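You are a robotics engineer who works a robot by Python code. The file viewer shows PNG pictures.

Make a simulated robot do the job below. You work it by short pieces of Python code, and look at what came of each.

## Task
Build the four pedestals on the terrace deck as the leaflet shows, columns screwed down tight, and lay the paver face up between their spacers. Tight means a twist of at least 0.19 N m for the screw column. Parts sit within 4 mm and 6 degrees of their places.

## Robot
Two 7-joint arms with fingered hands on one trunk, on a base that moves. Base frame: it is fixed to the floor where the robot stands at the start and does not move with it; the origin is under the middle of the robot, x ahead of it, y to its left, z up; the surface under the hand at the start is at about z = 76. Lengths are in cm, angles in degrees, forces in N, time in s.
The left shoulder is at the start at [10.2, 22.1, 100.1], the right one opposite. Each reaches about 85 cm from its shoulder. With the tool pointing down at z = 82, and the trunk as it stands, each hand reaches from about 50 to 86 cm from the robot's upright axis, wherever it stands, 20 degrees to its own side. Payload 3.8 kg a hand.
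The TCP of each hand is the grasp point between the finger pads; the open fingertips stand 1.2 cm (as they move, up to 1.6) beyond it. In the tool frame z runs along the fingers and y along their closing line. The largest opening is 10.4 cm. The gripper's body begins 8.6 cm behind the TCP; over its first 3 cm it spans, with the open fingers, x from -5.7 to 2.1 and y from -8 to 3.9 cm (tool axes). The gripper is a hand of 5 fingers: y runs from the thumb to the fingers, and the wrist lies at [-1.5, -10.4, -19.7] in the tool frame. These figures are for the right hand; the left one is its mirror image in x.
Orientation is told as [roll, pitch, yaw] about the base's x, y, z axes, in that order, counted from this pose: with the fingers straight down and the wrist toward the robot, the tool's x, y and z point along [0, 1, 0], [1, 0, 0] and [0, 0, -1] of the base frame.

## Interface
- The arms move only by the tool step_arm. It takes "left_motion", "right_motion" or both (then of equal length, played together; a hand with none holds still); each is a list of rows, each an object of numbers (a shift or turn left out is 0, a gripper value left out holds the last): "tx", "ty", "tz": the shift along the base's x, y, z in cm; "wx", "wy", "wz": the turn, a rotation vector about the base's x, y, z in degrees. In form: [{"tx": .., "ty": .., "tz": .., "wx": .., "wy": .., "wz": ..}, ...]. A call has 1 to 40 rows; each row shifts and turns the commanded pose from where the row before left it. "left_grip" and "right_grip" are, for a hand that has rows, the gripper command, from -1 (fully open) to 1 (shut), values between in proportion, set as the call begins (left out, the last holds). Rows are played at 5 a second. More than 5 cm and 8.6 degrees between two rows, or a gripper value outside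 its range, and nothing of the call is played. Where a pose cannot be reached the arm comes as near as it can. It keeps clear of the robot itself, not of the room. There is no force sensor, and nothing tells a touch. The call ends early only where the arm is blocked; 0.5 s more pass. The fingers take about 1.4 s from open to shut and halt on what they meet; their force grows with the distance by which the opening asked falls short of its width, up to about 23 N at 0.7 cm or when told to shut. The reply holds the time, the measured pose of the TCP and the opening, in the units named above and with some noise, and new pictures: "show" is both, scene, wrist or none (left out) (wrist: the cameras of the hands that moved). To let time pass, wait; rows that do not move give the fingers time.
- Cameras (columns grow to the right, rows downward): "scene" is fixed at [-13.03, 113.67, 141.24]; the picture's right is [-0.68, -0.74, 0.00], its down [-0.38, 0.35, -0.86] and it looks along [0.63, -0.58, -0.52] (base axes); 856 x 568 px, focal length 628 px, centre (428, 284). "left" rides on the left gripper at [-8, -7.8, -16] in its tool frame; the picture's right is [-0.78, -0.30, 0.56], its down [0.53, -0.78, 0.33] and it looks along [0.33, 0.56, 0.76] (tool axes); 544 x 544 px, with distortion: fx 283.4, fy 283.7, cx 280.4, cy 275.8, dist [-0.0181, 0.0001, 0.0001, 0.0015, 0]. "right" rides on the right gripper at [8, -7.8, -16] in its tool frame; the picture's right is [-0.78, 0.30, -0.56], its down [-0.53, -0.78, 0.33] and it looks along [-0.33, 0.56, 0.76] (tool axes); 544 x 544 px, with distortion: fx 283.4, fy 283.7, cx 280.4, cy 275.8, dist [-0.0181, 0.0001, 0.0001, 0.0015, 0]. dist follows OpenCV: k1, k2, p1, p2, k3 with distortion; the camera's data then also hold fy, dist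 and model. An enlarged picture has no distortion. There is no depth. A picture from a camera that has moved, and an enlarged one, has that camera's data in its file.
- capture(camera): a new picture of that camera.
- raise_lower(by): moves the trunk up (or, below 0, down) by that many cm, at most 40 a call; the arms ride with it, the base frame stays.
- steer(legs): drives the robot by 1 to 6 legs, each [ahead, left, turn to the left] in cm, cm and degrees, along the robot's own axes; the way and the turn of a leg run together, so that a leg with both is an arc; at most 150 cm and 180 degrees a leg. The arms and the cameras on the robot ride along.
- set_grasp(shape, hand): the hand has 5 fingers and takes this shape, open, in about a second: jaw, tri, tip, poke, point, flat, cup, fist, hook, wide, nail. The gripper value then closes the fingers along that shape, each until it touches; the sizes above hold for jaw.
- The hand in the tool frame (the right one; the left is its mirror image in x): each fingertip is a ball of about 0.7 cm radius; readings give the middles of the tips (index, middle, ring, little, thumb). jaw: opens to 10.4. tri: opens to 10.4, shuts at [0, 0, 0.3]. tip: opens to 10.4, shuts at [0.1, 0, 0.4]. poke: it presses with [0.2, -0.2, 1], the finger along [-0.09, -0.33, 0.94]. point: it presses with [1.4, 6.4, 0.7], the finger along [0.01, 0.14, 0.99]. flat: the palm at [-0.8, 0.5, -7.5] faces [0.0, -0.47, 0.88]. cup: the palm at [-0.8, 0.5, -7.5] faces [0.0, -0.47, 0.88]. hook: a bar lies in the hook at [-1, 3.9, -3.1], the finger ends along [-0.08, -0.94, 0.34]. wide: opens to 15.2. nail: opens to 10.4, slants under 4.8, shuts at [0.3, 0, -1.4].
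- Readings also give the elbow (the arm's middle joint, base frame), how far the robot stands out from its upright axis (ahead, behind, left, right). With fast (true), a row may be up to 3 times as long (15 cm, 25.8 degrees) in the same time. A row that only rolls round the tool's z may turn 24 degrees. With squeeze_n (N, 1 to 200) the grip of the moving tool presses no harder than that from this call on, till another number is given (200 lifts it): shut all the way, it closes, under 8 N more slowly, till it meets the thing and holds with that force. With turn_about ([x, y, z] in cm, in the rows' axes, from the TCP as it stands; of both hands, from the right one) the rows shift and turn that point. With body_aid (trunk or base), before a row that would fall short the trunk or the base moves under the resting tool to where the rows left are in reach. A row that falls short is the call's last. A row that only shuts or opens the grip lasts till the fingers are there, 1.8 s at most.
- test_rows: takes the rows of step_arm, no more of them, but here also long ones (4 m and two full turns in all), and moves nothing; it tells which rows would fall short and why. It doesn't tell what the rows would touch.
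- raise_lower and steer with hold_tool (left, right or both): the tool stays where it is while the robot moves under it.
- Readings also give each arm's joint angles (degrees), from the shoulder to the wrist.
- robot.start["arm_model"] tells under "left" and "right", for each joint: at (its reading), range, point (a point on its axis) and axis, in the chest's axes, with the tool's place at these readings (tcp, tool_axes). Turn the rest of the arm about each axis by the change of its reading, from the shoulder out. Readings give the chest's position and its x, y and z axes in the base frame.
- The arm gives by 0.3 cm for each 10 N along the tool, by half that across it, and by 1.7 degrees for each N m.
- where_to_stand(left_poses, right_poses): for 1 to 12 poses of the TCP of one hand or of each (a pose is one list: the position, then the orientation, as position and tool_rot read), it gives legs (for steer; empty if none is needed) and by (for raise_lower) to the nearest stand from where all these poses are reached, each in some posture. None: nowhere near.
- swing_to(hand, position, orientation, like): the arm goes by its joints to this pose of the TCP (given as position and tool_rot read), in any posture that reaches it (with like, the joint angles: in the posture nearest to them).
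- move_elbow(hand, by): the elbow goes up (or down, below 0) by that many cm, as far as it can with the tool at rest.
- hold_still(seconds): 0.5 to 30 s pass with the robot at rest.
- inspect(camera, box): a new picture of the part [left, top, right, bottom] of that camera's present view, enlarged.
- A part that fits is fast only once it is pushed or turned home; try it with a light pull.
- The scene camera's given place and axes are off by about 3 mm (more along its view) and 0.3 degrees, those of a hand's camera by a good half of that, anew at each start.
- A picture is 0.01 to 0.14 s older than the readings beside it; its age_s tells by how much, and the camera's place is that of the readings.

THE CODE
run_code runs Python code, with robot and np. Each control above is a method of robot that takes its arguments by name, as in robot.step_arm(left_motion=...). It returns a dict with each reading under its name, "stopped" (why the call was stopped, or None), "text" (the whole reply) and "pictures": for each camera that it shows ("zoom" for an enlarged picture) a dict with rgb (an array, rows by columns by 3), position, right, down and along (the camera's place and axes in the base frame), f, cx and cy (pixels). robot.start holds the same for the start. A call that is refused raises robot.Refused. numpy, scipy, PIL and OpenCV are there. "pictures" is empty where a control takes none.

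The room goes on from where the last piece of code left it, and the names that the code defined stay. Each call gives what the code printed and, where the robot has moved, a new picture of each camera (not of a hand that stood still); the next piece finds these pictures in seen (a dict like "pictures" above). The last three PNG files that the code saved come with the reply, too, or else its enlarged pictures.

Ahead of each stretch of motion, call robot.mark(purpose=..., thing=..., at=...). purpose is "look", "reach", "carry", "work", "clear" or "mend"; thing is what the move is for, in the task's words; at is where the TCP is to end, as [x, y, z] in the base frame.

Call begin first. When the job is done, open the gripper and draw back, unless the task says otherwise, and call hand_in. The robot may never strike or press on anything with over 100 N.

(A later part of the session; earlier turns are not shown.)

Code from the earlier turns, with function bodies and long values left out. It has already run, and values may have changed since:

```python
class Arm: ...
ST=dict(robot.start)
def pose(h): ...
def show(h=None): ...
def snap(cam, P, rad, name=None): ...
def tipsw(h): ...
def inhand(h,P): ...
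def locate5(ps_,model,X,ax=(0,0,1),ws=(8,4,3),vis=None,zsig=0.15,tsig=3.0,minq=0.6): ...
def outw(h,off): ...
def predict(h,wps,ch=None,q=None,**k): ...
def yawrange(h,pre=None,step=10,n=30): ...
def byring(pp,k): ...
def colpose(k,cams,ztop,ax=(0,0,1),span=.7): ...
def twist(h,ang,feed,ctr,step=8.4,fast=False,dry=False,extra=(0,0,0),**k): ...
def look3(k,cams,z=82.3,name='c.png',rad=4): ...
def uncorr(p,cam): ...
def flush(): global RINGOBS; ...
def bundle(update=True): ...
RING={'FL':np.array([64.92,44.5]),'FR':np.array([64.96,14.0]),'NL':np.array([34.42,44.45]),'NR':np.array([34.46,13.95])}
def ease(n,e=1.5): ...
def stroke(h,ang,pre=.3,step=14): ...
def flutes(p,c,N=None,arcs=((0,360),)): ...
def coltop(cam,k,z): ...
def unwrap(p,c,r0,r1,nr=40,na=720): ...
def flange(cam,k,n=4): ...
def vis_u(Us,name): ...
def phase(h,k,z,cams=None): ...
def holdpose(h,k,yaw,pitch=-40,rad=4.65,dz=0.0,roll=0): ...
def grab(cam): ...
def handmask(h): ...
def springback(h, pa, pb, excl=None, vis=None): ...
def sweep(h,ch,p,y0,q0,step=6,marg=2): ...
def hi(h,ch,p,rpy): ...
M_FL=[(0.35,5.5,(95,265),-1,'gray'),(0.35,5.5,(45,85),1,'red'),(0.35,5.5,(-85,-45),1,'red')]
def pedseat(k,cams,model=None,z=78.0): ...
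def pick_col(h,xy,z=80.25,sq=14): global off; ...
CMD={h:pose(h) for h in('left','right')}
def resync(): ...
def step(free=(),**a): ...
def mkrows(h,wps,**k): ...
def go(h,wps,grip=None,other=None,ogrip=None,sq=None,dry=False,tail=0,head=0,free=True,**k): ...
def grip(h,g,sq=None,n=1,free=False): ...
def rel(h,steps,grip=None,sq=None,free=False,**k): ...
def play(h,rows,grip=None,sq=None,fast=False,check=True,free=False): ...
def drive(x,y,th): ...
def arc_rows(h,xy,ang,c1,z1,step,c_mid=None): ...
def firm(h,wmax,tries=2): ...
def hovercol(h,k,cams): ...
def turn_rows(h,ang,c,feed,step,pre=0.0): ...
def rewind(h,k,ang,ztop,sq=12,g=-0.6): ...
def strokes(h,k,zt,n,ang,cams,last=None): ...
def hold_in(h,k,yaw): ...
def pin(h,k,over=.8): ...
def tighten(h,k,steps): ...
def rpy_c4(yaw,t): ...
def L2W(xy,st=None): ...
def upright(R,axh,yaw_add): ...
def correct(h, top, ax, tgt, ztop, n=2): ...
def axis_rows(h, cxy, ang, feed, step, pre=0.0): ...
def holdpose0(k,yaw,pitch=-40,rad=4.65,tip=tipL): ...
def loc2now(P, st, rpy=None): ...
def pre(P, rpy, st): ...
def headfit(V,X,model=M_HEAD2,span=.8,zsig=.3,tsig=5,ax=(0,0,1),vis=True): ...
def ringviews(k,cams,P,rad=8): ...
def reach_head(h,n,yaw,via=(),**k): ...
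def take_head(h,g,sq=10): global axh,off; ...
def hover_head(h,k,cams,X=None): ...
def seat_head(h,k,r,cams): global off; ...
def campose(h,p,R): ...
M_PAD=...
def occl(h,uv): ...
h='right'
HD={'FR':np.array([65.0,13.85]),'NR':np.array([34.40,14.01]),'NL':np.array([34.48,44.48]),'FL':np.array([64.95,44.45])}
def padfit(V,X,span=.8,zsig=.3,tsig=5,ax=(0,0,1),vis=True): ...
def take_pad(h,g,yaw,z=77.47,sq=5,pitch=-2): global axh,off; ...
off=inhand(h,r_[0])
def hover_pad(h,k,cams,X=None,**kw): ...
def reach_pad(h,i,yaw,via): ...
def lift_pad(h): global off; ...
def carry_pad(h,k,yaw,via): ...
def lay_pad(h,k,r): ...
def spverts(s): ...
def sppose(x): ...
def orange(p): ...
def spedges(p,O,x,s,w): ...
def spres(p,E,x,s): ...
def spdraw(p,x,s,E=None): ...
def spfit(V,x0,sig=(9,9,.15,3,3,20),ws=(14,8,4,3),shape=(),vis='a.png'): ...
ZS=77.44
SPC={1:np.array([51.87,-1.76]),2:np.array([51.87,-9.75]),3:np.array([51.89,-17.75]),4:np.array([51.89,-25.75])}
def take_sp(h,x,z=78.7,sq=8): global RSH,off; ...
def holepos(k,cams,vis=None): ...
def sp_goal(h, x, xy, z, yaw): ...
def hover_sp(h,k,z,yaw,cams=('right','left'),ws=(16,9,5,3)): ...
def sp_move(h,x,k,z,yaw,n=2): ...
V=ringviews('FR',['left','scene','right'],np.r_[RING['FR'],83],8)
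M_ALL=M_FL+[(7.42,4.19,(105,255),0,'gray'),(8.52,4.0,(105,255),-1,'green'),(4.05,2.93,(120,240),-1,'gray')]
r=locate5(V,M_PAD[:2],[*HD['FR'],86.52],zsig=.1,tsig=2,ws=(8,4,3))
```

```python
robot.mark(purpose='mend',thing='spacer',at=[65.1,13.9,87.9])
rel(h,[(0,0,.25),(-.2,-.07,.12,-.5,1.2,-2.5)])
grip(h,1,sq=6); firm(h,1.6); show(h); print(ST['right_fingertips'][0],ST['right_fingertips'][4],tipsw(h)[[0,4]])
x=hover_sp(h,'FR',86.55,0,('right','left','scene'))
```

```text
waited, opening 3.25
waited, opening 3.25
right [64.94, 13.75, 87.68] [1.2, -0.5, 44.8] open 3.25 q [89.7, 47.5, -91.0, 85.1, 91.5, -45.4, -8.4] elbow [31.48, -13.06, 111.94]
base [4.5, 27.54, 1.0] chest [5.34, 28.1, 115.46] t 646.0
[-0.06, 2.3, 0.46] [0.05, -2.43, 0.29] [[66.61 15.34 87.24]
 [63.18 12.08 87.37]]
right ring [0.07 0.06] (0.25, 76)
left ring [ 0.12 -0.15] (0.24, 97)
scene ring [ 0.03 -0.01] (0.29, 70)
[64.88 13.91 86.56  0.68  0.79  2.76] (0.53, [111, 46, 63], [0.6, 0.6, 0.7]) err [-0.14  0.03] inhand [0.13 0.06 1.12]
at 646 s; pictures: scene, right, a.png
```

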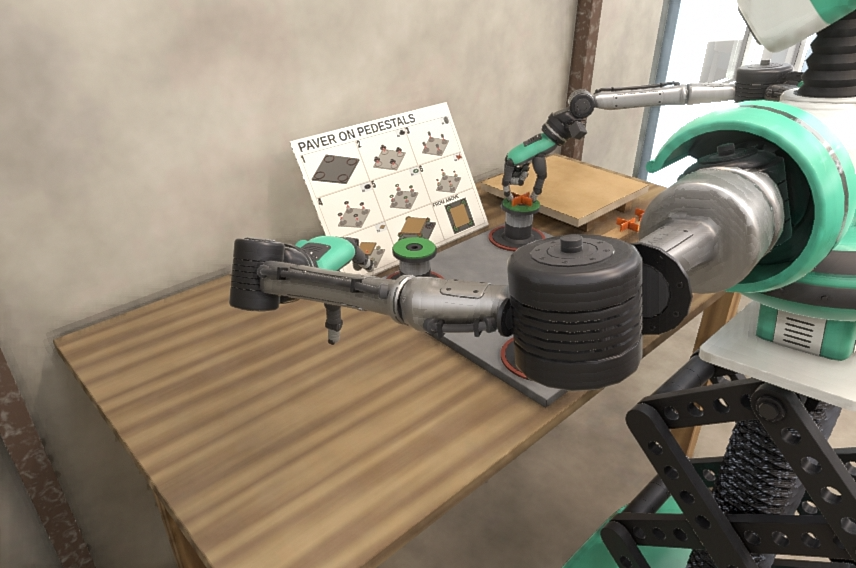

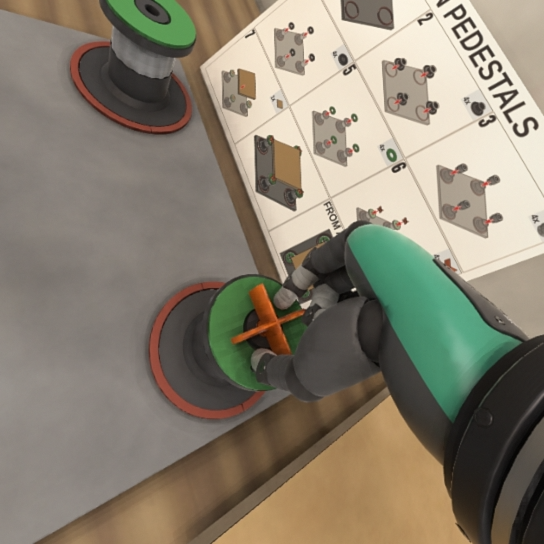

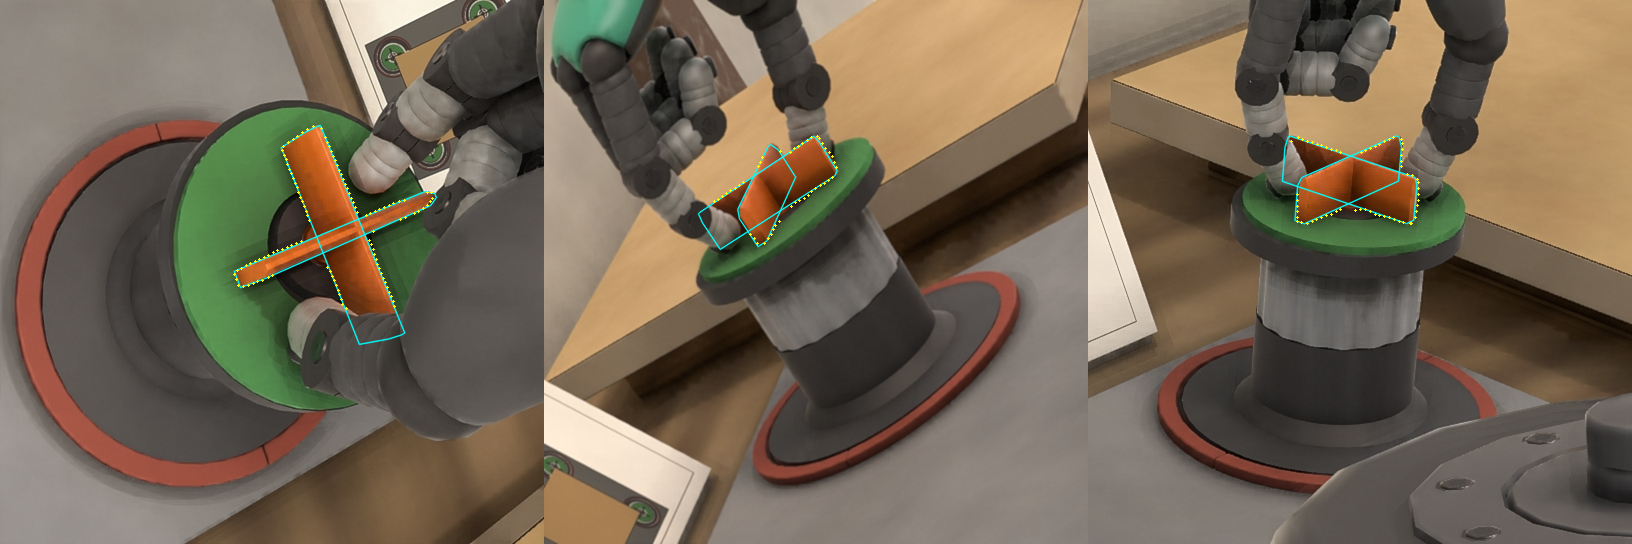

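```python
print(CMD[h][0])
rel(h,[(0.05,.05,.3),(0,0,0)],grip=1,sq=8); print(ST['right_opening']); firm(h,1.6); show(h); print(ST['right_fingertips'][0],ST['right_fingertips'][4],tipsw(h)[[0,4]])
x=hover_sp(h,'FR',86.55,0,('right','left','scene'))
```

```text
[64.92 13.85 87.84]
3.25
waited, opening 3.22
waited, opening 3.22
right [65.16, 14.05, 87.86] [1.2, -0.6, 44.8] open 3.22 q [89.8, 47.4, -90.9, 85.1, 91.4, -45.4, -8.4] elbow [31.48, -13.06, 111.94]
base [4.5, 27.54, 1.0] chest [5.37, 28.08, 115.46] t 647.9
[-0.06, 2.3, 0.46] [-0.05, -2.37, 0.31] [[66.83 15.64 87.42]
 [63.51 12.35 87.52]]
right ring [ 0.08 -0.  ] (0.24, 79)
left ring [ 0.11 -0.14] (0.25, 97)
scene ring [ 0.03 -0.01] (0.28, 70)
[64.87 13.92 86.57  0.64  0.73  2.87] (0.46, [110, 47, 63], [0.6, 0.6, 0.5]) err [-0.15  0.04] inhand [ 0.08 -0.32  1.29]
at 648 s; pictures: scene, a.png
```

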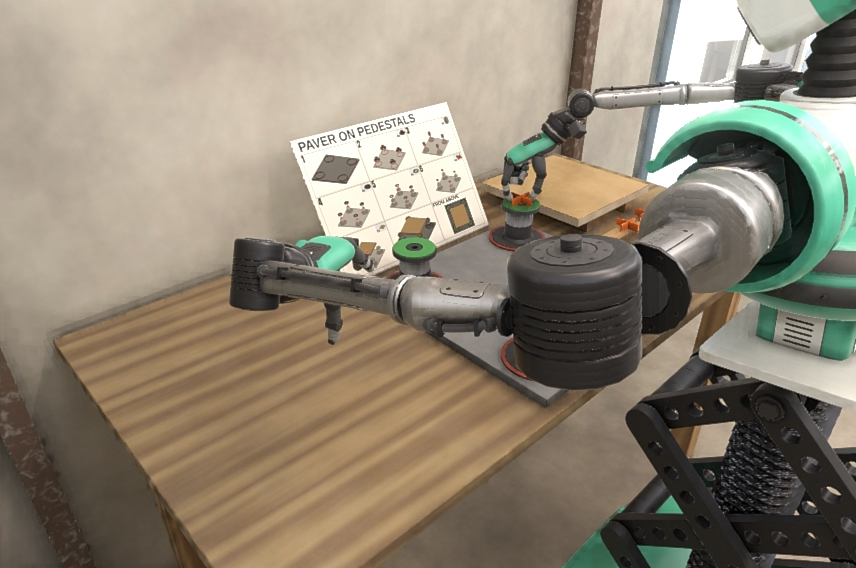

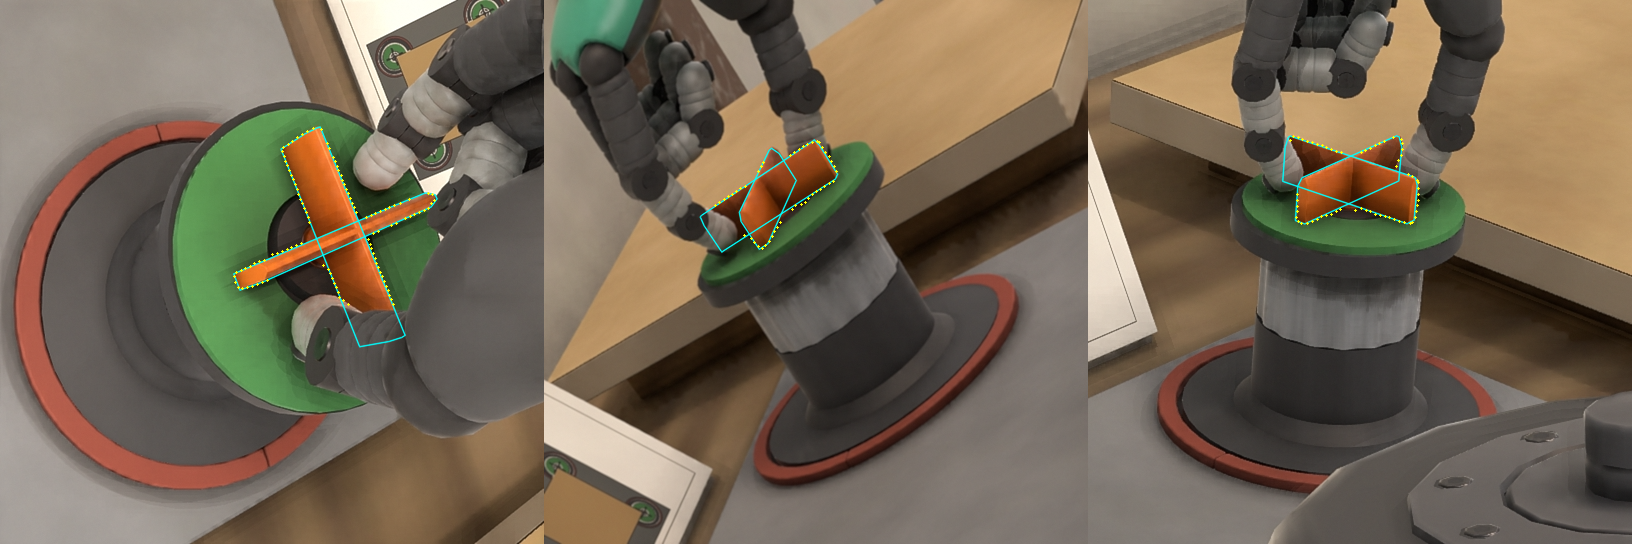

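```python
r=rel(h,[(0,0,.4),(0,0,0)]); print(r['text'][:900]); print(CMD[h][0]); show(h); print(tipsw(h)[[0,4]])
snap('scene',[*HD['FR'],87],4,'b.png');
```

```text
clock: 651.1
left_position: [45.99, 73.12, 95.87]
left_tool_rot: [0.1, -24.7, -59.9]
left_opening: 9.99
left_shape: tri
left_fingertips: [[-0.93, 5.74, 0.31], [0.91, 5.91, 0.41], [2.5, -0.69, -5.62], [3.63, -0.78, -6.16], [-0.03, -5.97, 0.03]]
left_joint angles: [76.3, 97.8, -80.4, 86.6, 157.7, -68.9, -92.2]
left_elbow: [7.55, 79.57, 115.72]
right_position: [65.03, 13.71, 88.45]
right_tool_rot: [1.2, -0.7, 44.7]
right_opening: 3.22
right_shape: tip
right_fingertips: [[-0.06, 2.3, 0.46], [-0.76, -0.35, -4.73], [-2.49, -0.74, -5.56], [-3.61, -0.76, -6.28], [-0.05, -2.37, 0.31]]
right_joint angles: [90.1, 47.6, -90.6, 85.3, 91.5, -45.9, -8.3]
right_elbow: [31.54, -13.07, 112.29]
right joints allow a turn about the tool's z of: [160.0, -70.0]
trunk travel left (down, up): [-22.8, 22.8]
robot x, y, heading: [4.5, 27.54, 1.0]
stands out: [66.5, 38.6, 66.7, 48.3]
chest position: [5.37, 28.08, 1
[64.97 13.9  88.54]
right [65.03, 13.71, 88.45] [1.2, -0.7, 44.7] open 3.22 q [90.1, 47.6, -90.6, 85.3, 91.5, -45.9, -8.3] elbow [31.54, -13.07, 112.29]
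base [4.5, 27.54, 1.0] chest [5.37, 28.08, 115.46] t 651.1
[[66.7  15.3  88.02]
 [63.38 12.01 88.11]]
at 651 s; pictures: scene, right, b.png
```

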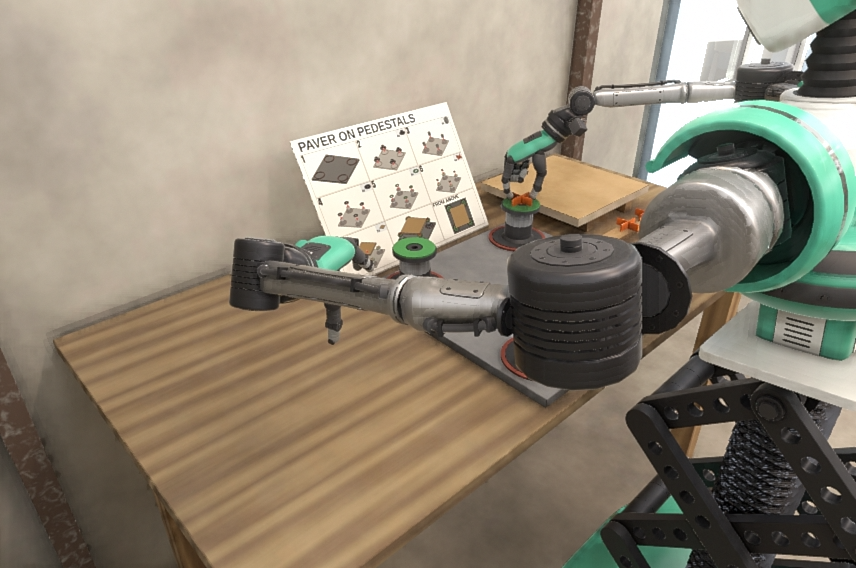

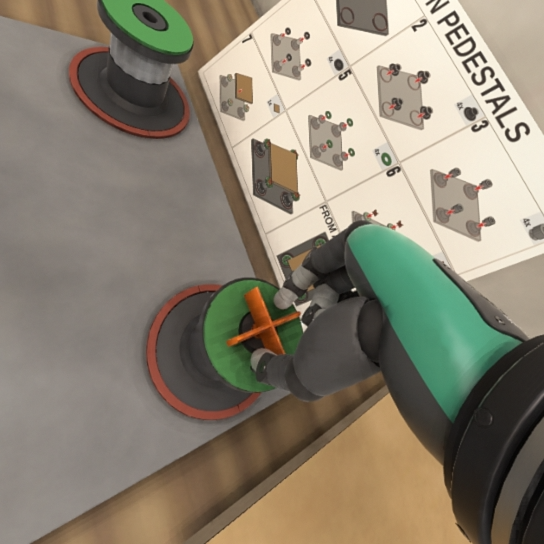

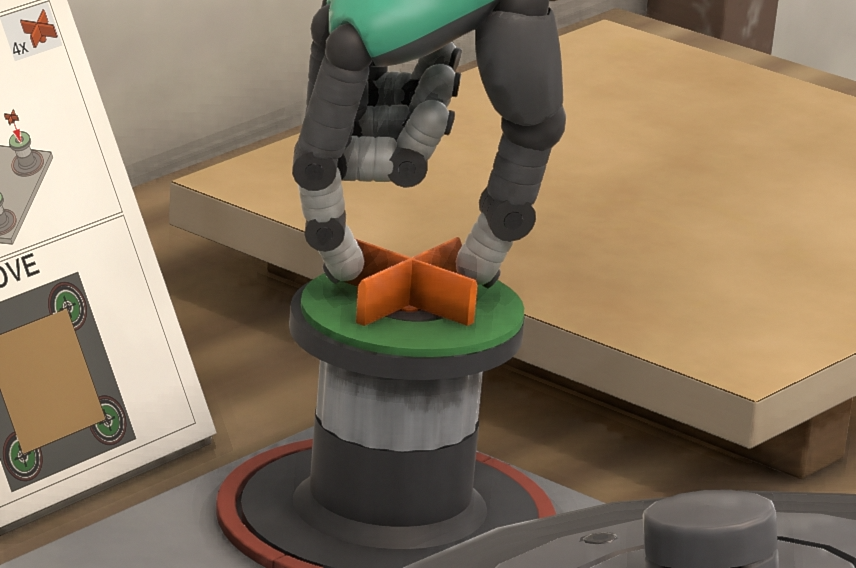

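```python
rel(h,[(.1,0,-.25),(0,0,-.2)],grip=.28); show(h); print(tipsw(h)[[0,4]])
grip(h,1,sq=8); firm(h,1.6); show(h); print(ST['right_fingertips'][0],ST['right_fingertips'][4],tipsw(h)[[0,4]])
x=hover_sp(h,'FR',86.55,0,('right','left','scene'))
```

```text
right [65.18, 13.77, 87.82] [1.2, -0.6, 44.7] open 3.56 q [89.6, 47.2, -90.6, 84.6, 91.5, -45.6, -8.6] elbow [31.85, -13.03, 111.92]
base [4.5, 27.54, 1.0] chest [5.38, 28.08, 115.46] t 653.9
[[66.98 15.62 87.46]
 [63.27 11.96 87.52]]
right [65.15, 13.79, 87.83] [1.2, -0.6, 44.7] open 1.1 q [89.6, 47.2, -90.7, 84.7, 91.5, -45.6, -8.6] elbow [31.85, -13.03, 111.92]
base [4.5, 27.54, 1.0] chest [5.36, 28.09, 115.46] t 655.6
[0.15, 1.27, 0.37] [0.01, -1.28, 0.33] [[65.94 14.8  87.48]
 [64.23 12.9  87.49]]
right ring [0.11 0.06] (0.25, 75)
left ring [ 0.13 -0.17] (0.24, 98)
scene ring [ 0.03 -0.01] (0.28, 71)
[65.09 13.87 86.64  0.79  1.06  1.85] (0.66, [90, 43, 45], [0.7, 0.8, 0.9]) err [ 0.07 -0.01] inhand [ 0.07 -0.    1.19]
at 656 s; pictures: scene, right, a.png
```

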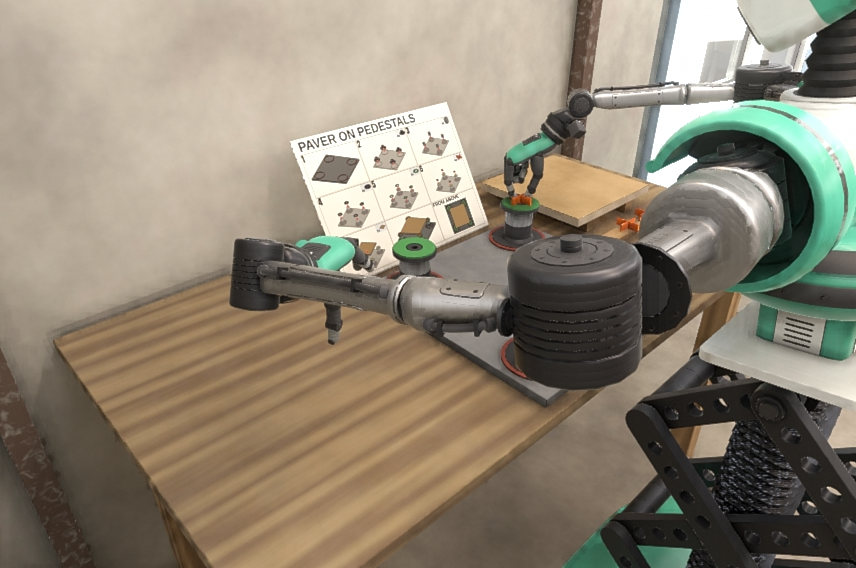

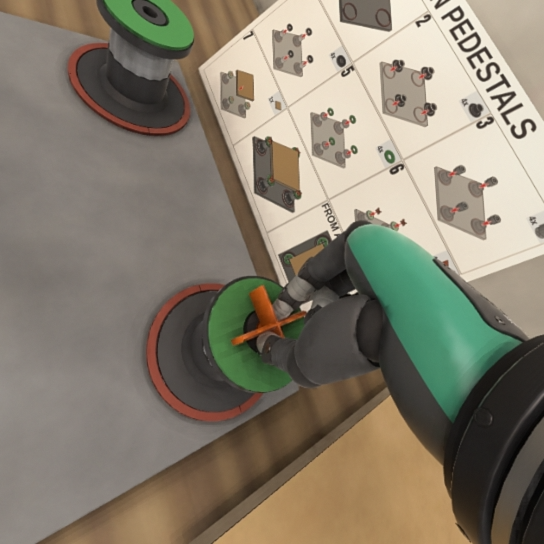

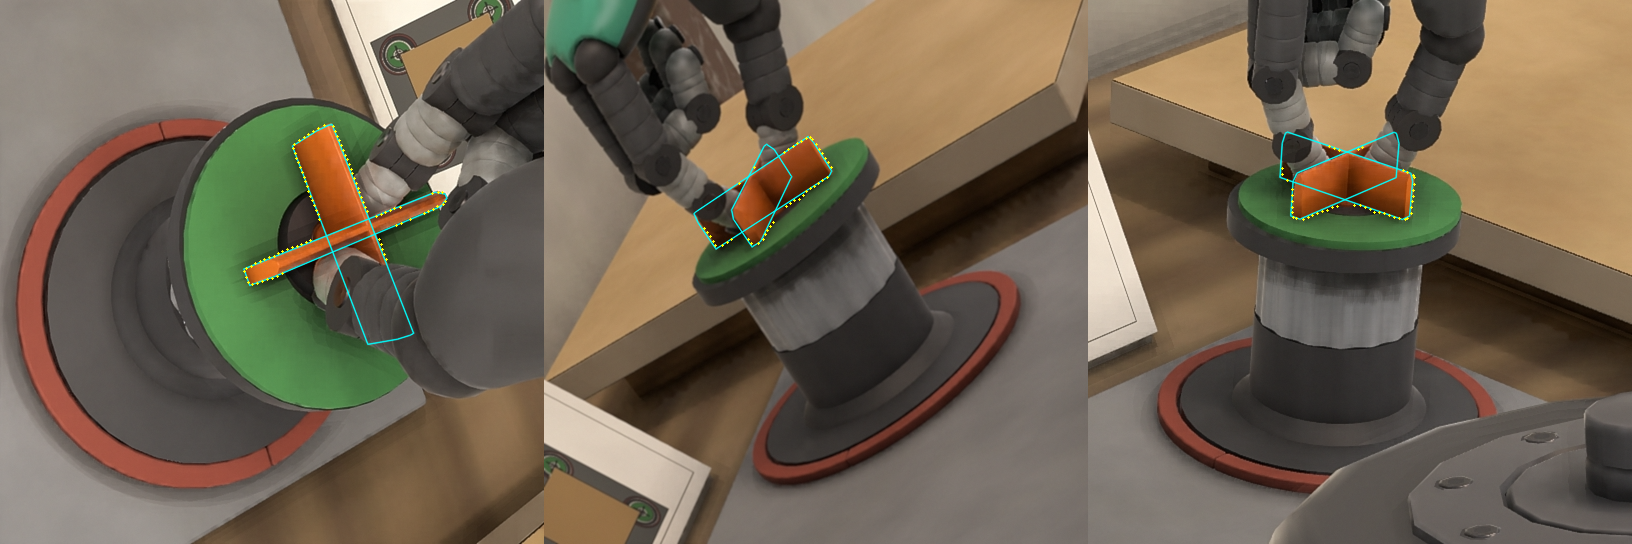

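```python
rel(h,[(0,0,0,0,0,-1.9)]); show(h)
x=hover_sp(h,'FR',86.55,0,('right','left','scene'))
robot.mark(purpose='clear',thing='spacer',at=[65.1,13.9,92])
if abs(x[5])<1:
    grip(h,.42,free=True); print(ST['right_opening'],tipsw(h)[[0,4]])
    x=hover_sp(h,'FR',86.5,0,('right','left','scene'))
```

```text
right [65.06, 13.87, 87.86] [1.2, -0.7, 43.1] open 0.88 q [89.9, 47.6, -91.1, 85.8, 89.6, -45.1, -5.3] elbow [31.66, -13.3, 112.16]
base [4.5, 27.55, 1.0] chest [5.37, 28.1, 115.46] t 656.3
right ring [-0.01 -0.01] (0.24, 75)
left ring [ 0.13 -0.16] (0.24, 98)
scene ring [ 0.03 -0.01] (0.29, 71)
[64.98 13.86 86.57  0.25  0.56  1.26] (0.36, [90, 47, 49], [0.3, 0.2, 0.2]) err [-0.04 -0.02] inhand [ 0.02 -0.08  1.29]
at 656 s; pictures: scene, a.png
```

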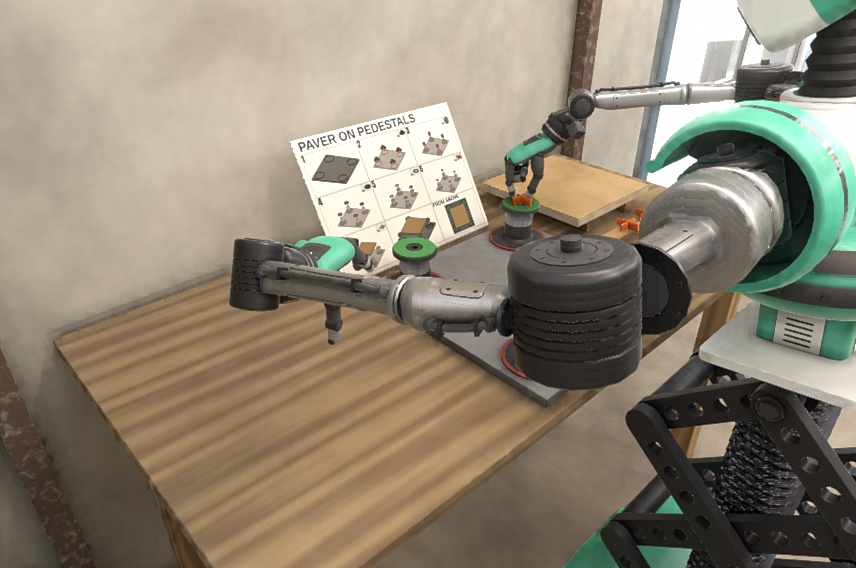

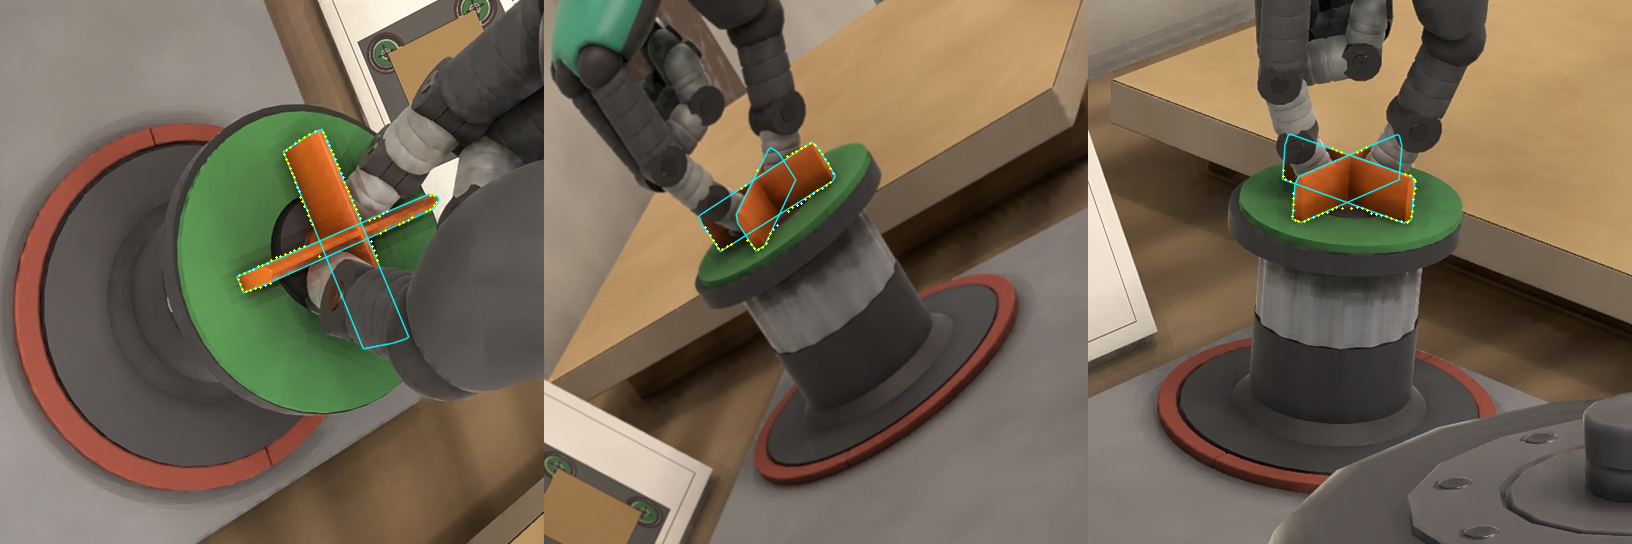

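```python
rel(h,[(.08,0,0,0,0,-1.6)]); show(h)
x=hover_sp(h,'FR',86.55,0,('right','left','scene'))
grip(h,.42,free=True); print(ST['right_opening'],tipsw(h)[[0,4]])
x=hover_sp(h,'FR',86.5,0,('right','left','scene'))
```

```text
right [65.2, 13.93, 87.84] [1.1, -0.8, 41.4] open 0.88 q [90.7, 47.4, -92.6, 85.9, 88.5, -44.2, -2.4] elbow [31.93, -13.11, 112.25]
base [4.5, 27.54, 1.0] chest [5.2, 28.07, 115.68] t 657.0
right ring [0.01 0.09] (0.24, 75)
left ring [ 0.14 -0.17] (0.24, 98)
scene ring [ 0.03 -0.01] (0.26, 68)
[65.09 13.89 86.65  0.88  2.12 -0.89] (0.41, [92, 43, 47], [0.3, 0.3, 0.3]) err [0.06 0.01] inhand [ 0.02 -0.13  1.19]
3.01 [[66.99 15.36 87.43]
 [63.46 12.4  87.53]]
right ring [0.01 0.09] (0.24, 75)
left ring [ 0.12 -0.15] (0.22, 98)
scene ring [ 0.03 -0.01] (0.3, 67)
[65.08 13.91 86.56  0.8   0.79 -0.7 ] (0.42, [112, 46, 61], [0.5, 0.7, 0.5]) err [0.05 0.03] inhand [ 0.09 -0.13  1.24]
at 659 s; pictures: scene, right, a.png
```

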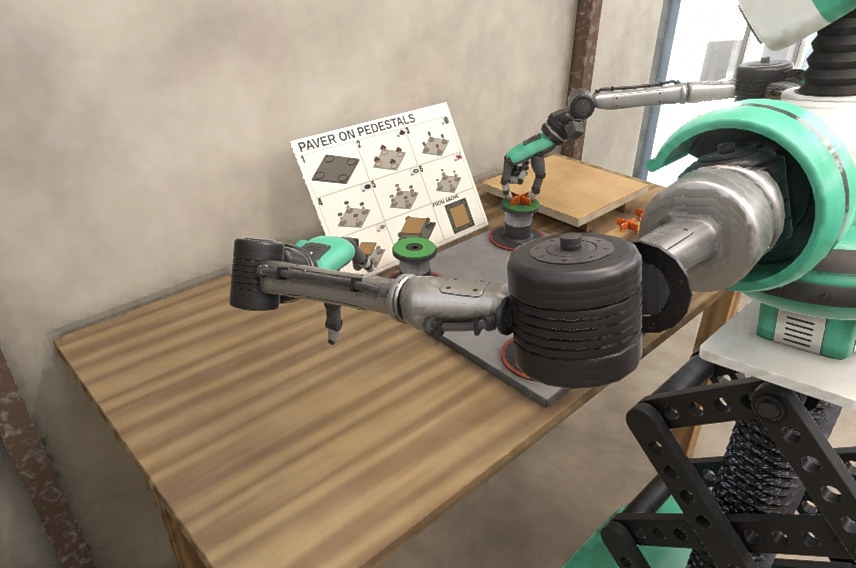

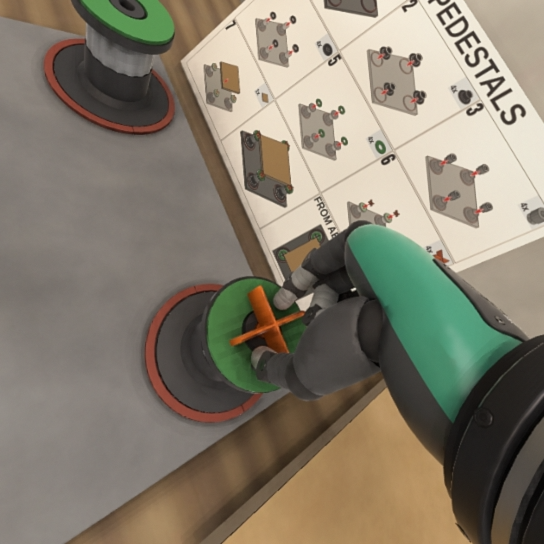

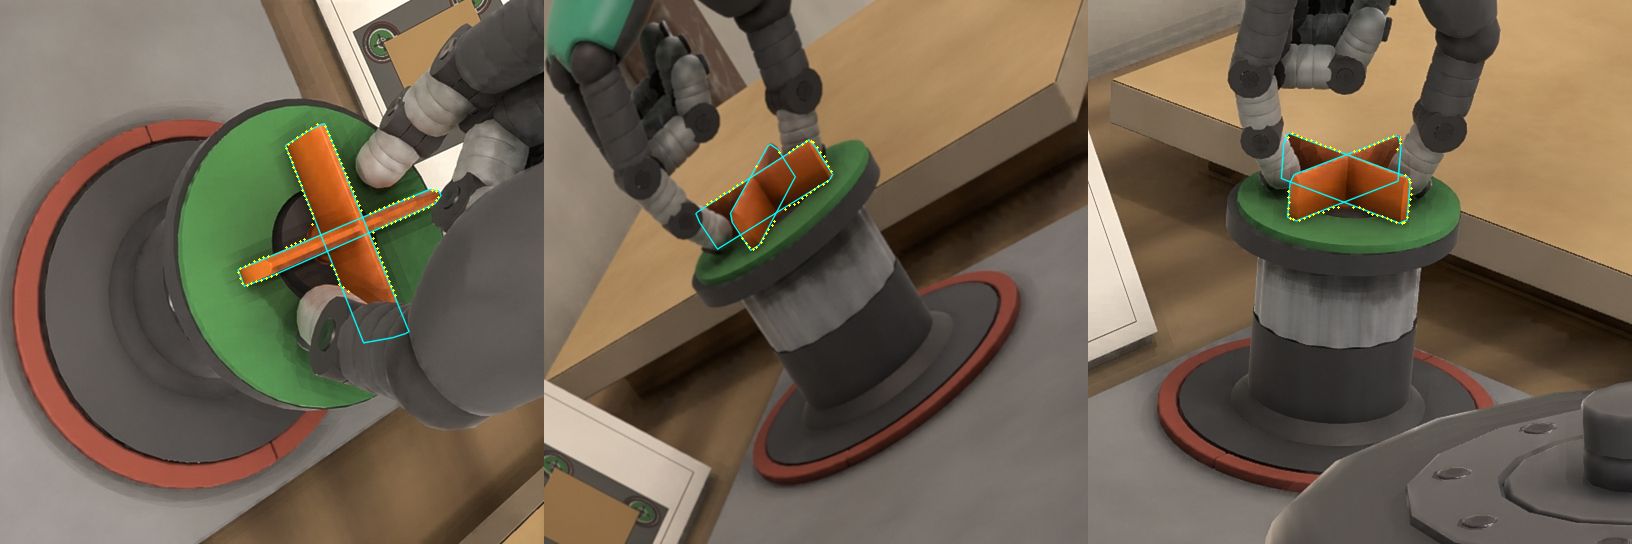

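```python
SPP={'FR':x.copy()}
def reach_sp(h,i,via):
    robot.mark(purpose='reach',thing='spacer',at=[*SPC[i].round(1),78.9])
    T=np.r_[SPC[i],81.3]; wps=list(via)+[(T+[0,0,4],[0,0,45]),(T,None)]; predict(h,wps)
    go(h,wps,blend=3.5); show(h)
    x,qq,s=spfit([snap(h,[*SPC[i],78.5],6)],[*SPC[i],ZS,0,0,0],sig=(9,9,.02,.2,.2,20)); print(x,qq,inhand(h,x[:3])); assert qq[1][0]>80; return x
def lift_sp(h):
    rel(h,[(0,0,.5),(0,0,.7),(0,0,.8),(0,0,.8)]); print(ST[h+'_opening'])
    X=outw(h,off); x,qq,s=spfit([snap(h,X+[0,0,1],6)],[*X,0,0,1],sig=(9,9,.05,5,5,20),ws=(18,10,6,3)); print(x,qq,inhand(h,x[:3])); return x,qq[1][0]>70 and ST[h+'_opening']>.5
p0=pose(h)[0]
x=reach_sp(h,2,[(p0+[0,0,4.5],None),([55,-4,90],[0,0,45])])
x=take_sp(h,x,z=78.88)
robot.mark(purpose='carry',thing='spacer, to the far left pedestal',at=[65,44.5,88])
x,ok=lift_sp(h)
HD['FL']=holepos('FL',['left','scene'],'c.png')
```

```text
pred: max err 0.00 end q [ 81.  85. -95.  97. 115. -39. -49.] critical elbow [ 31.6 -13.2 112.8]
right [51.97, -9.8, 81.25] [0.3, 0.2, 44.8] open 3.0 q [76.8, 84.4, -91.0, 96.4, 114.6, -39.7, -48.8] elbow [15.49, -22.75, 113.17]
base [4.5, 27.54, 1.0] chest [5.35, 27.97, 115.78] t 661.2
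[52.01 -9.76 77.44 -0.01  0.    0.27] (0.27, [137], [0.4]) [-0.02  0.06  3.81]
right [51.9, -9.76, 78.83] [0.2, 0.1, 44.8] open 0.59 q [74.3, 82.7, -91.8, 94.5, 115.9, -36.8, -51.2] elbow [16.22, -22.48, 112.53]
base [4.5, 27.55, 1.0] chest [5.37, 27.97, 115.78] t 663.5
[0.06, 0.92, 0.42] [0.03, -1.32, 0.29]
[51.94 -9.76 77.44 -0.07 -0.04  2.05] (0.31, [119], [-0.0]) [-0.03  0.03  1.39]
0.52
[51.86 -9.98 80.47 -1.43  1.45  1.78] (0.21, [125], [-0.4]) [-0.13 -0.08  1.15]
left ring [ 0.02 -0.06] (0.25, 96)
scene ring [-0.02  0.  ] (0.06, 23)
FL hole [65.03 44.42 86.2 ] (0.49, 265)
at 665 s; pictures: scene, right, a.png, c.png
```

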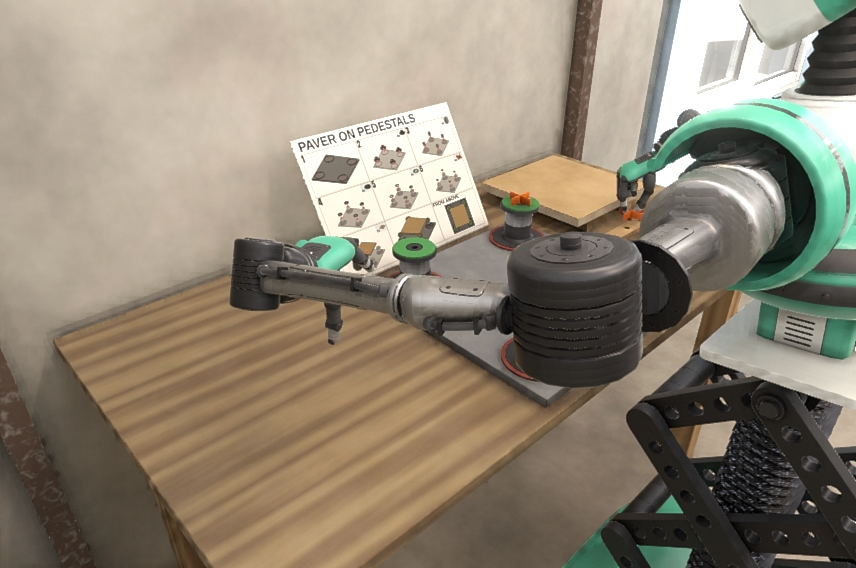

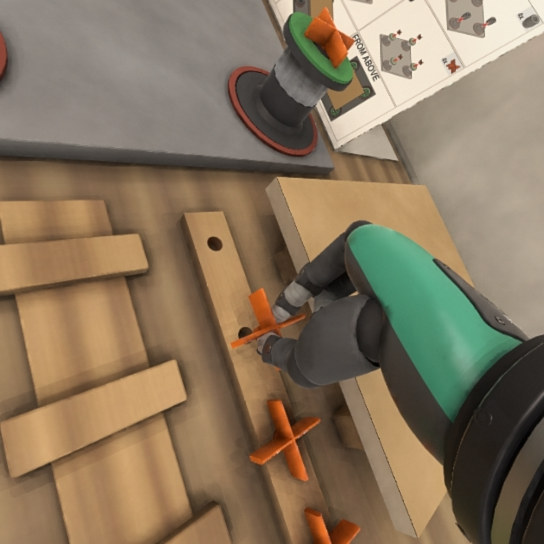

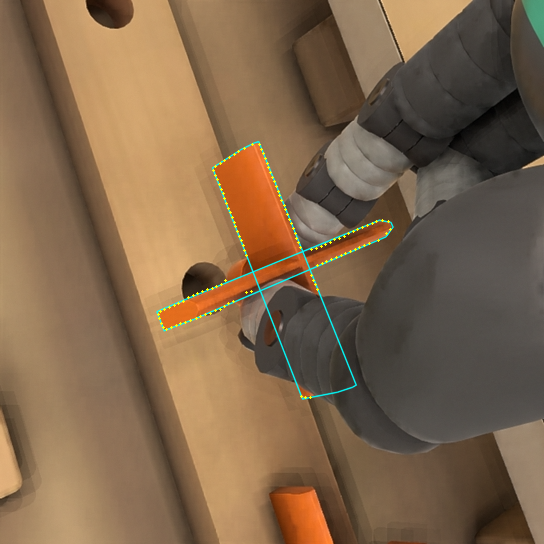

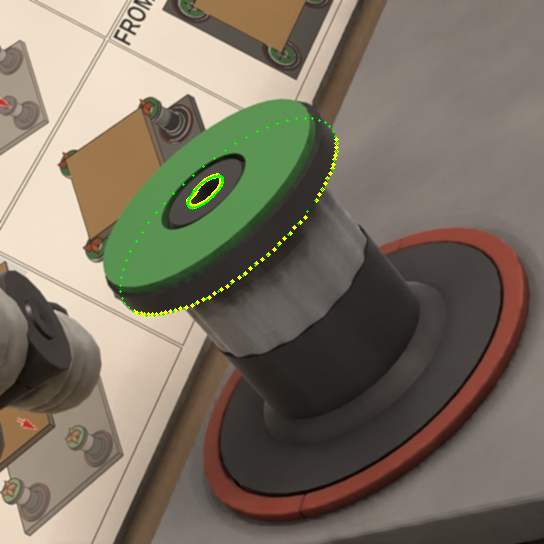

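```python
def carry_sp(h,x,k,yaw,via,cams=('right','left')):
    T,Rg=sp_goal(h,x,HD[k],88.0,yaw); a=np.array(via[-1][0])-T; a[2]=0; a*=3/np.linalg.norm(a)
    wps=list(via)+[(T+a+[0,0,2.3],Rg),(T+[0,0,1],None),(T,None)]; predict(h,wps)
    go(h,wps,blend=3.5,v=4.2,tail=1); show(h)
    return hover_sp(h,k,88.0,yaw,cams)
assert ok
p0=pose(h)[0]
x=carry_sp(h,x,'FL',0,[(p0+[0,0,5],None),(p0+[1,8,10.5],None),([55,20,92],None)])
```

```text
pred: max err 0.01 end q [ 88.   0. -87.  58.  68. -50.  21.] critical elbow [ 38.4   9.4 110.5]
right [65.0, 44.3, 89.07] [0.2, -1.8, 43.2] open 0.52 q [90.3, 0.3, -90.3, 57.9, 71.0, -48.6, 20.9] elbow [38.66, 9.21, 111.55]
base [4.5, 27.54, 1.0] chest [5.33, 27.91, 115.65] t 668.7
right ring [0.11 0.02] (0.25, 80)
left ring [-0.   -0.04] (0.24, 74)
[64.92 44.19 87.66 -0.55  1.24  0.34] (0.36, [89, 47], [0.3, -0.2]) err [-0.11 -0.23] inhand [-0.03 -0.18  1.4 ]
at 669 s; pictures: scene, right, a.png
```

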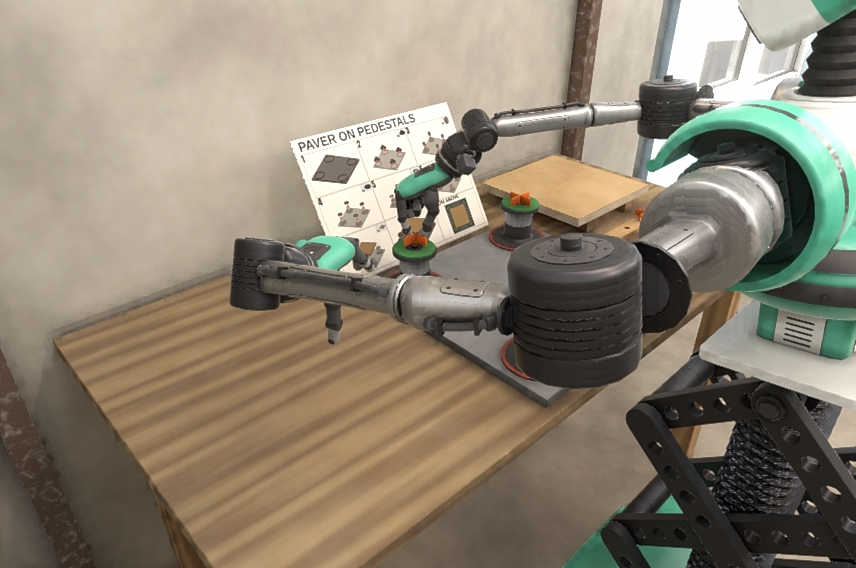

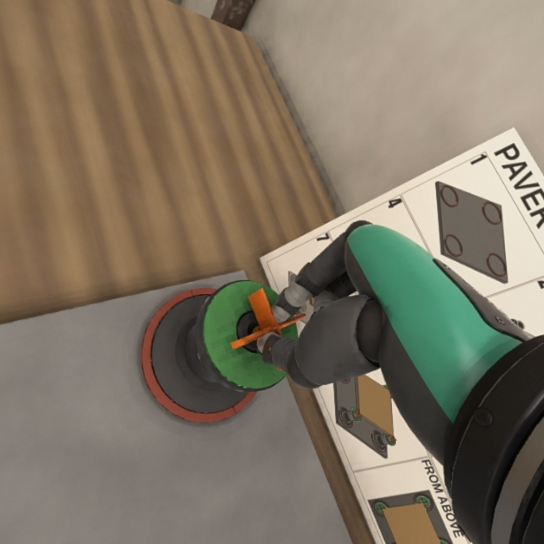

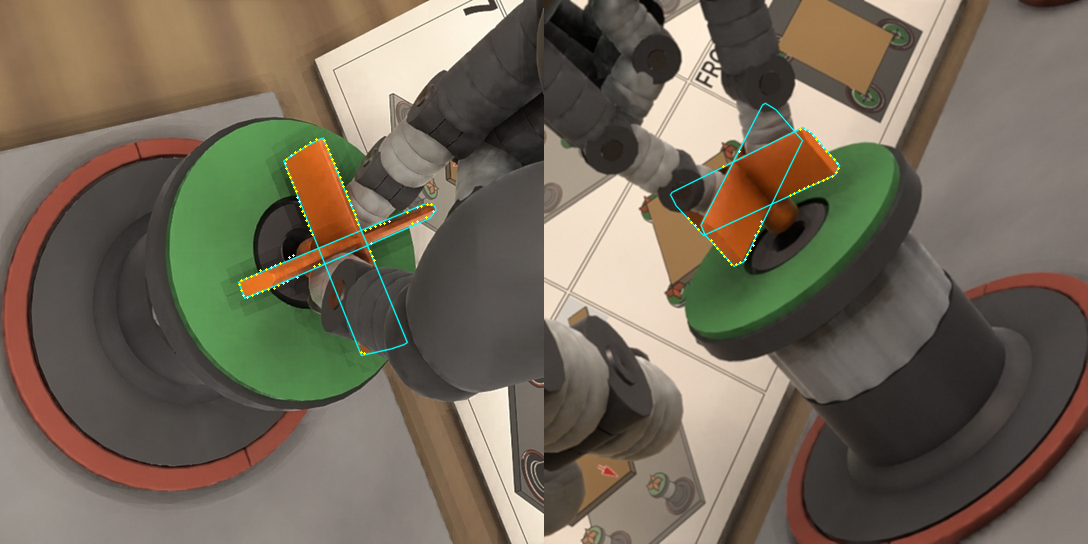

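```python
def seat_sp(h,x,k,yaw,cams=('right','left'),bias=(0,0)):
    for it in range(3):
        d=HD[k]+bias-(x[:2]-(sppose(x)[1]@[0,0,1])[:2]*.8)
        if np.hypot(*d)<.11: break
        rel(h,[(d[0]*.85,d[1]*.85,min(0,87.62-x[2]),-x[3]*.5,-x[4]*.5,yaw-x[5])]); x=hover_sp(h,k,min(x[2],87.62),yaw,cams)
    else: print('NOT CENTRED'); return x
    robot.mark(purpose='work',thing='spacer, pushing it home',at=[*HD[k].round(1),87.9])
    dz=86.47-x[2]
    rel(h,[(d[0]*.5,d[1]*.5,dz*.3,0,0,(yaw-x[5])*.5),(0,0,dz*.3,0,0,(yaw-x[5])*.5),(0,0,dz*.25),(0,0,dz*.15)]); show(h); print(tipsw(h)[[0,4]])
    return hover_sp(h,k,86.55,yaw,cams)
x=seat_sp(h,x,'FL',0,bias=(.02,.04))
```

```text
right ring [-0.    0.04] (0.21, 78)
left ring [ 0.02 -0.06] (0.24, 96)
[65.07 44.49 87.62 -0.14  0.57 -0.37] (0.43, [83, 45], [0.5, 0.2]) err [0.04 0.06] inhand [-0.05 -0.22  1.43]
right [65.1, 44.7, 87.96] [-0.2, -2.4, 43.2] open 0.48 q [89.1, -0.4, -90.9, 56.9, 69.5, -47.1, 21.4] elbow [38.45, 9.51, 110.83]
base [4.5, 27.54, 1.0] chest [5.31, 27.94, 115.65] t 670.3
[[65.66 45.36 87.61]
 [64.17 43.77 87.63]]
right ring [0.02 0.04] (0.24, 78)
left ring [ 0.02 -0.07] (0.24, 96)
[64.98 44.53 86.51  0.34  0.8  -0.11] (0.28, [81, 53], [0.1, 0.2]) err [-0.05  0.11] inhand [-0.04 -0.26  1.44]
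at 670 s; pictures: scene, right, a.png
```

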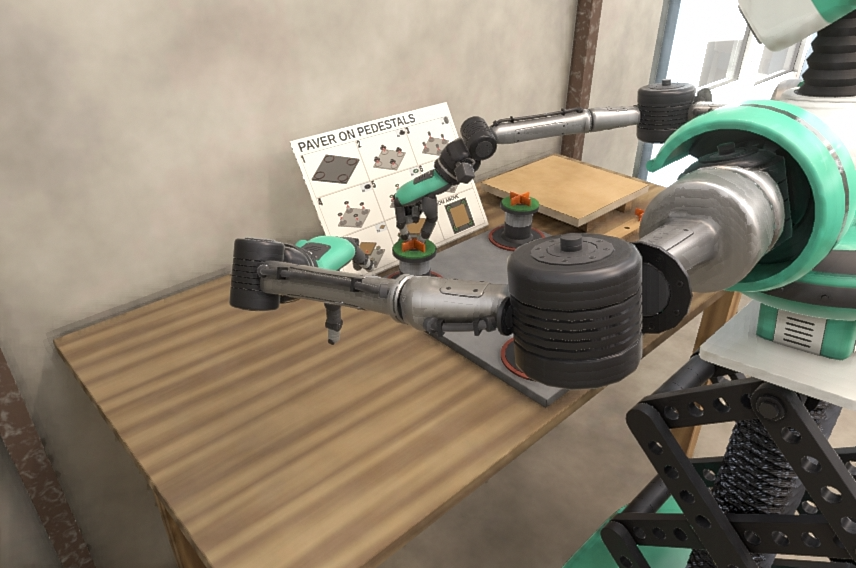

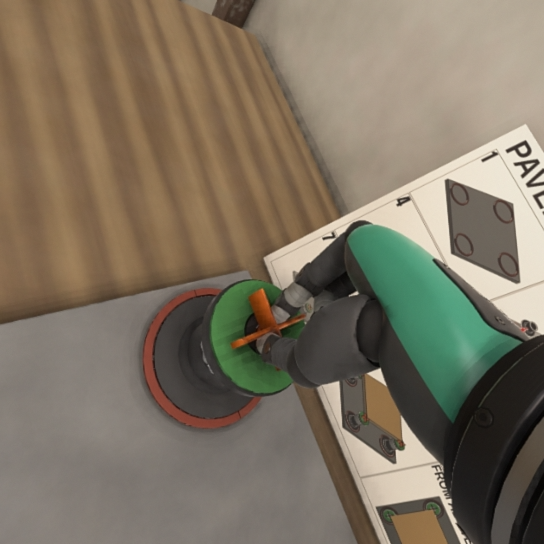

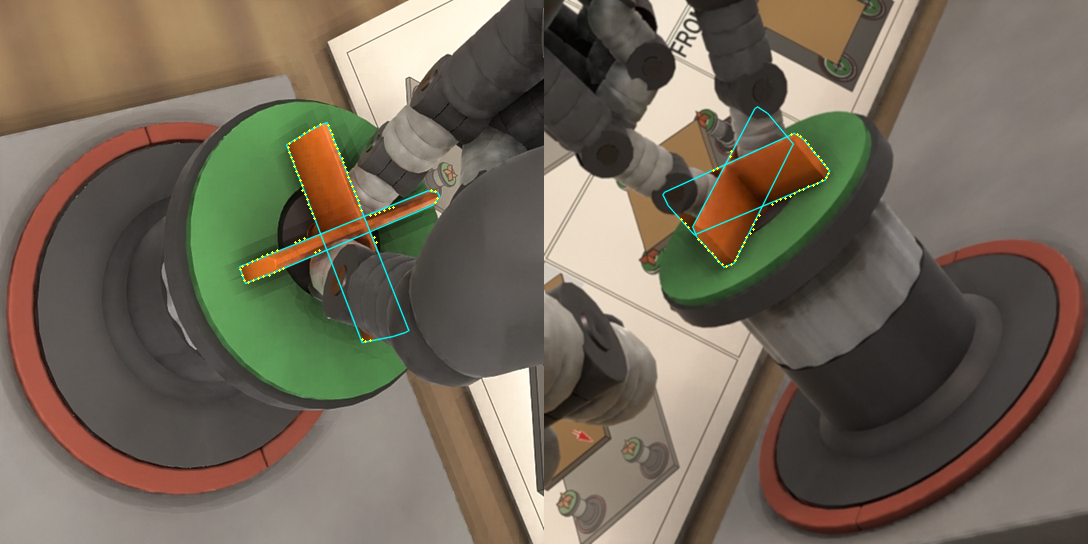

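```python
robot.mark(purpose='clear',thing='spacer',at=[65.1,44.7,92])
grip(h,.42,free=True); print(ST['right_opening'])
x=hover_sp(h,'FL',86.52,0); SPP['FL']=x.copy()
if abs(x[5])<1.5 and x[2]<86.65:
    p0=pose(h)[0]
    x=reach_sp(h,3,[(p0+[0,0,4.5],None),([54,15,92.5],[0,0,45]),([52.5,-10,90],None)])
    x=take_sp(h,x,z=78.85)
    robot.mark(purpose='carry',thing='spacer, to the near left pedestal',at=[34.5,44.5,88])
    x,ok=lift_sp(h)
    HD['NL']=holepos('NL',['left'],'c.png')
```

```text
3.02
right ring [0.12 0.04] (0.28, 78)
left ring [ 0.03 -0.07] (0.23, 96)
[65.08 44.52 86.52  0.04  0.91 -0.08] (0.56, [89, 65], [1.0, 0.6]) err [0.05 0.1 ] inhand [-0.24 -0.23  1.42]
pred: max err 0.01 end q [ 80.  85. -95.  84. 128. -46. -66.] critical elbow [ 38.5   9.4 111.3]
right [51.77, -17.72, 81.37] [0.1, -0.3, 44.9] open 3.02 q [75.0, 85.8, -88.7, 84.2, 127.1, -46.8, -66.0] elbow [14.92, -22.78, 113.21]
base [4.5, 27.54, 1.0] chest [5.32, 28.04, 115.53] t 676.0
[ 51.93 -17.71  77.44  -0.     0.01   0.23] (0.24, [127], [0.2]) [-0.11  0.1   3.93]
right [52.17, -17.67, 78.73] [0.1, 0.4, 44.8] open 0.77 q [72.5, 83.0, -89.4, 81.2, 128.6, -44.6, -68.6] elbow [15.9, -22.37, 112.28]
base [4.5, 27.55, 1.0] chest [5.33, 28.04, 115.53] t 678.3
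[0.08, 0.78, 0.46] [0.1, -1.41, 0.34]
[ 52.03 -17.84  77.44  -0.17   0.21   2.19] (0.4, [103], [0.1]) [-0.02 -0.21  1.29]
0.58
[ 51.86 -17.78  80.25  -0.74   0.83   2.04] (0.18, [115], [-0.5]) [ 0.12 -0.31  1.29]
left ring [ 0.06 -0.1 ] (0.13, 65)
NL hole [34.43 44.54 86.3 ] (0.48, 141)
at 680 s; pictures: scene, right, a.png, c.png
```

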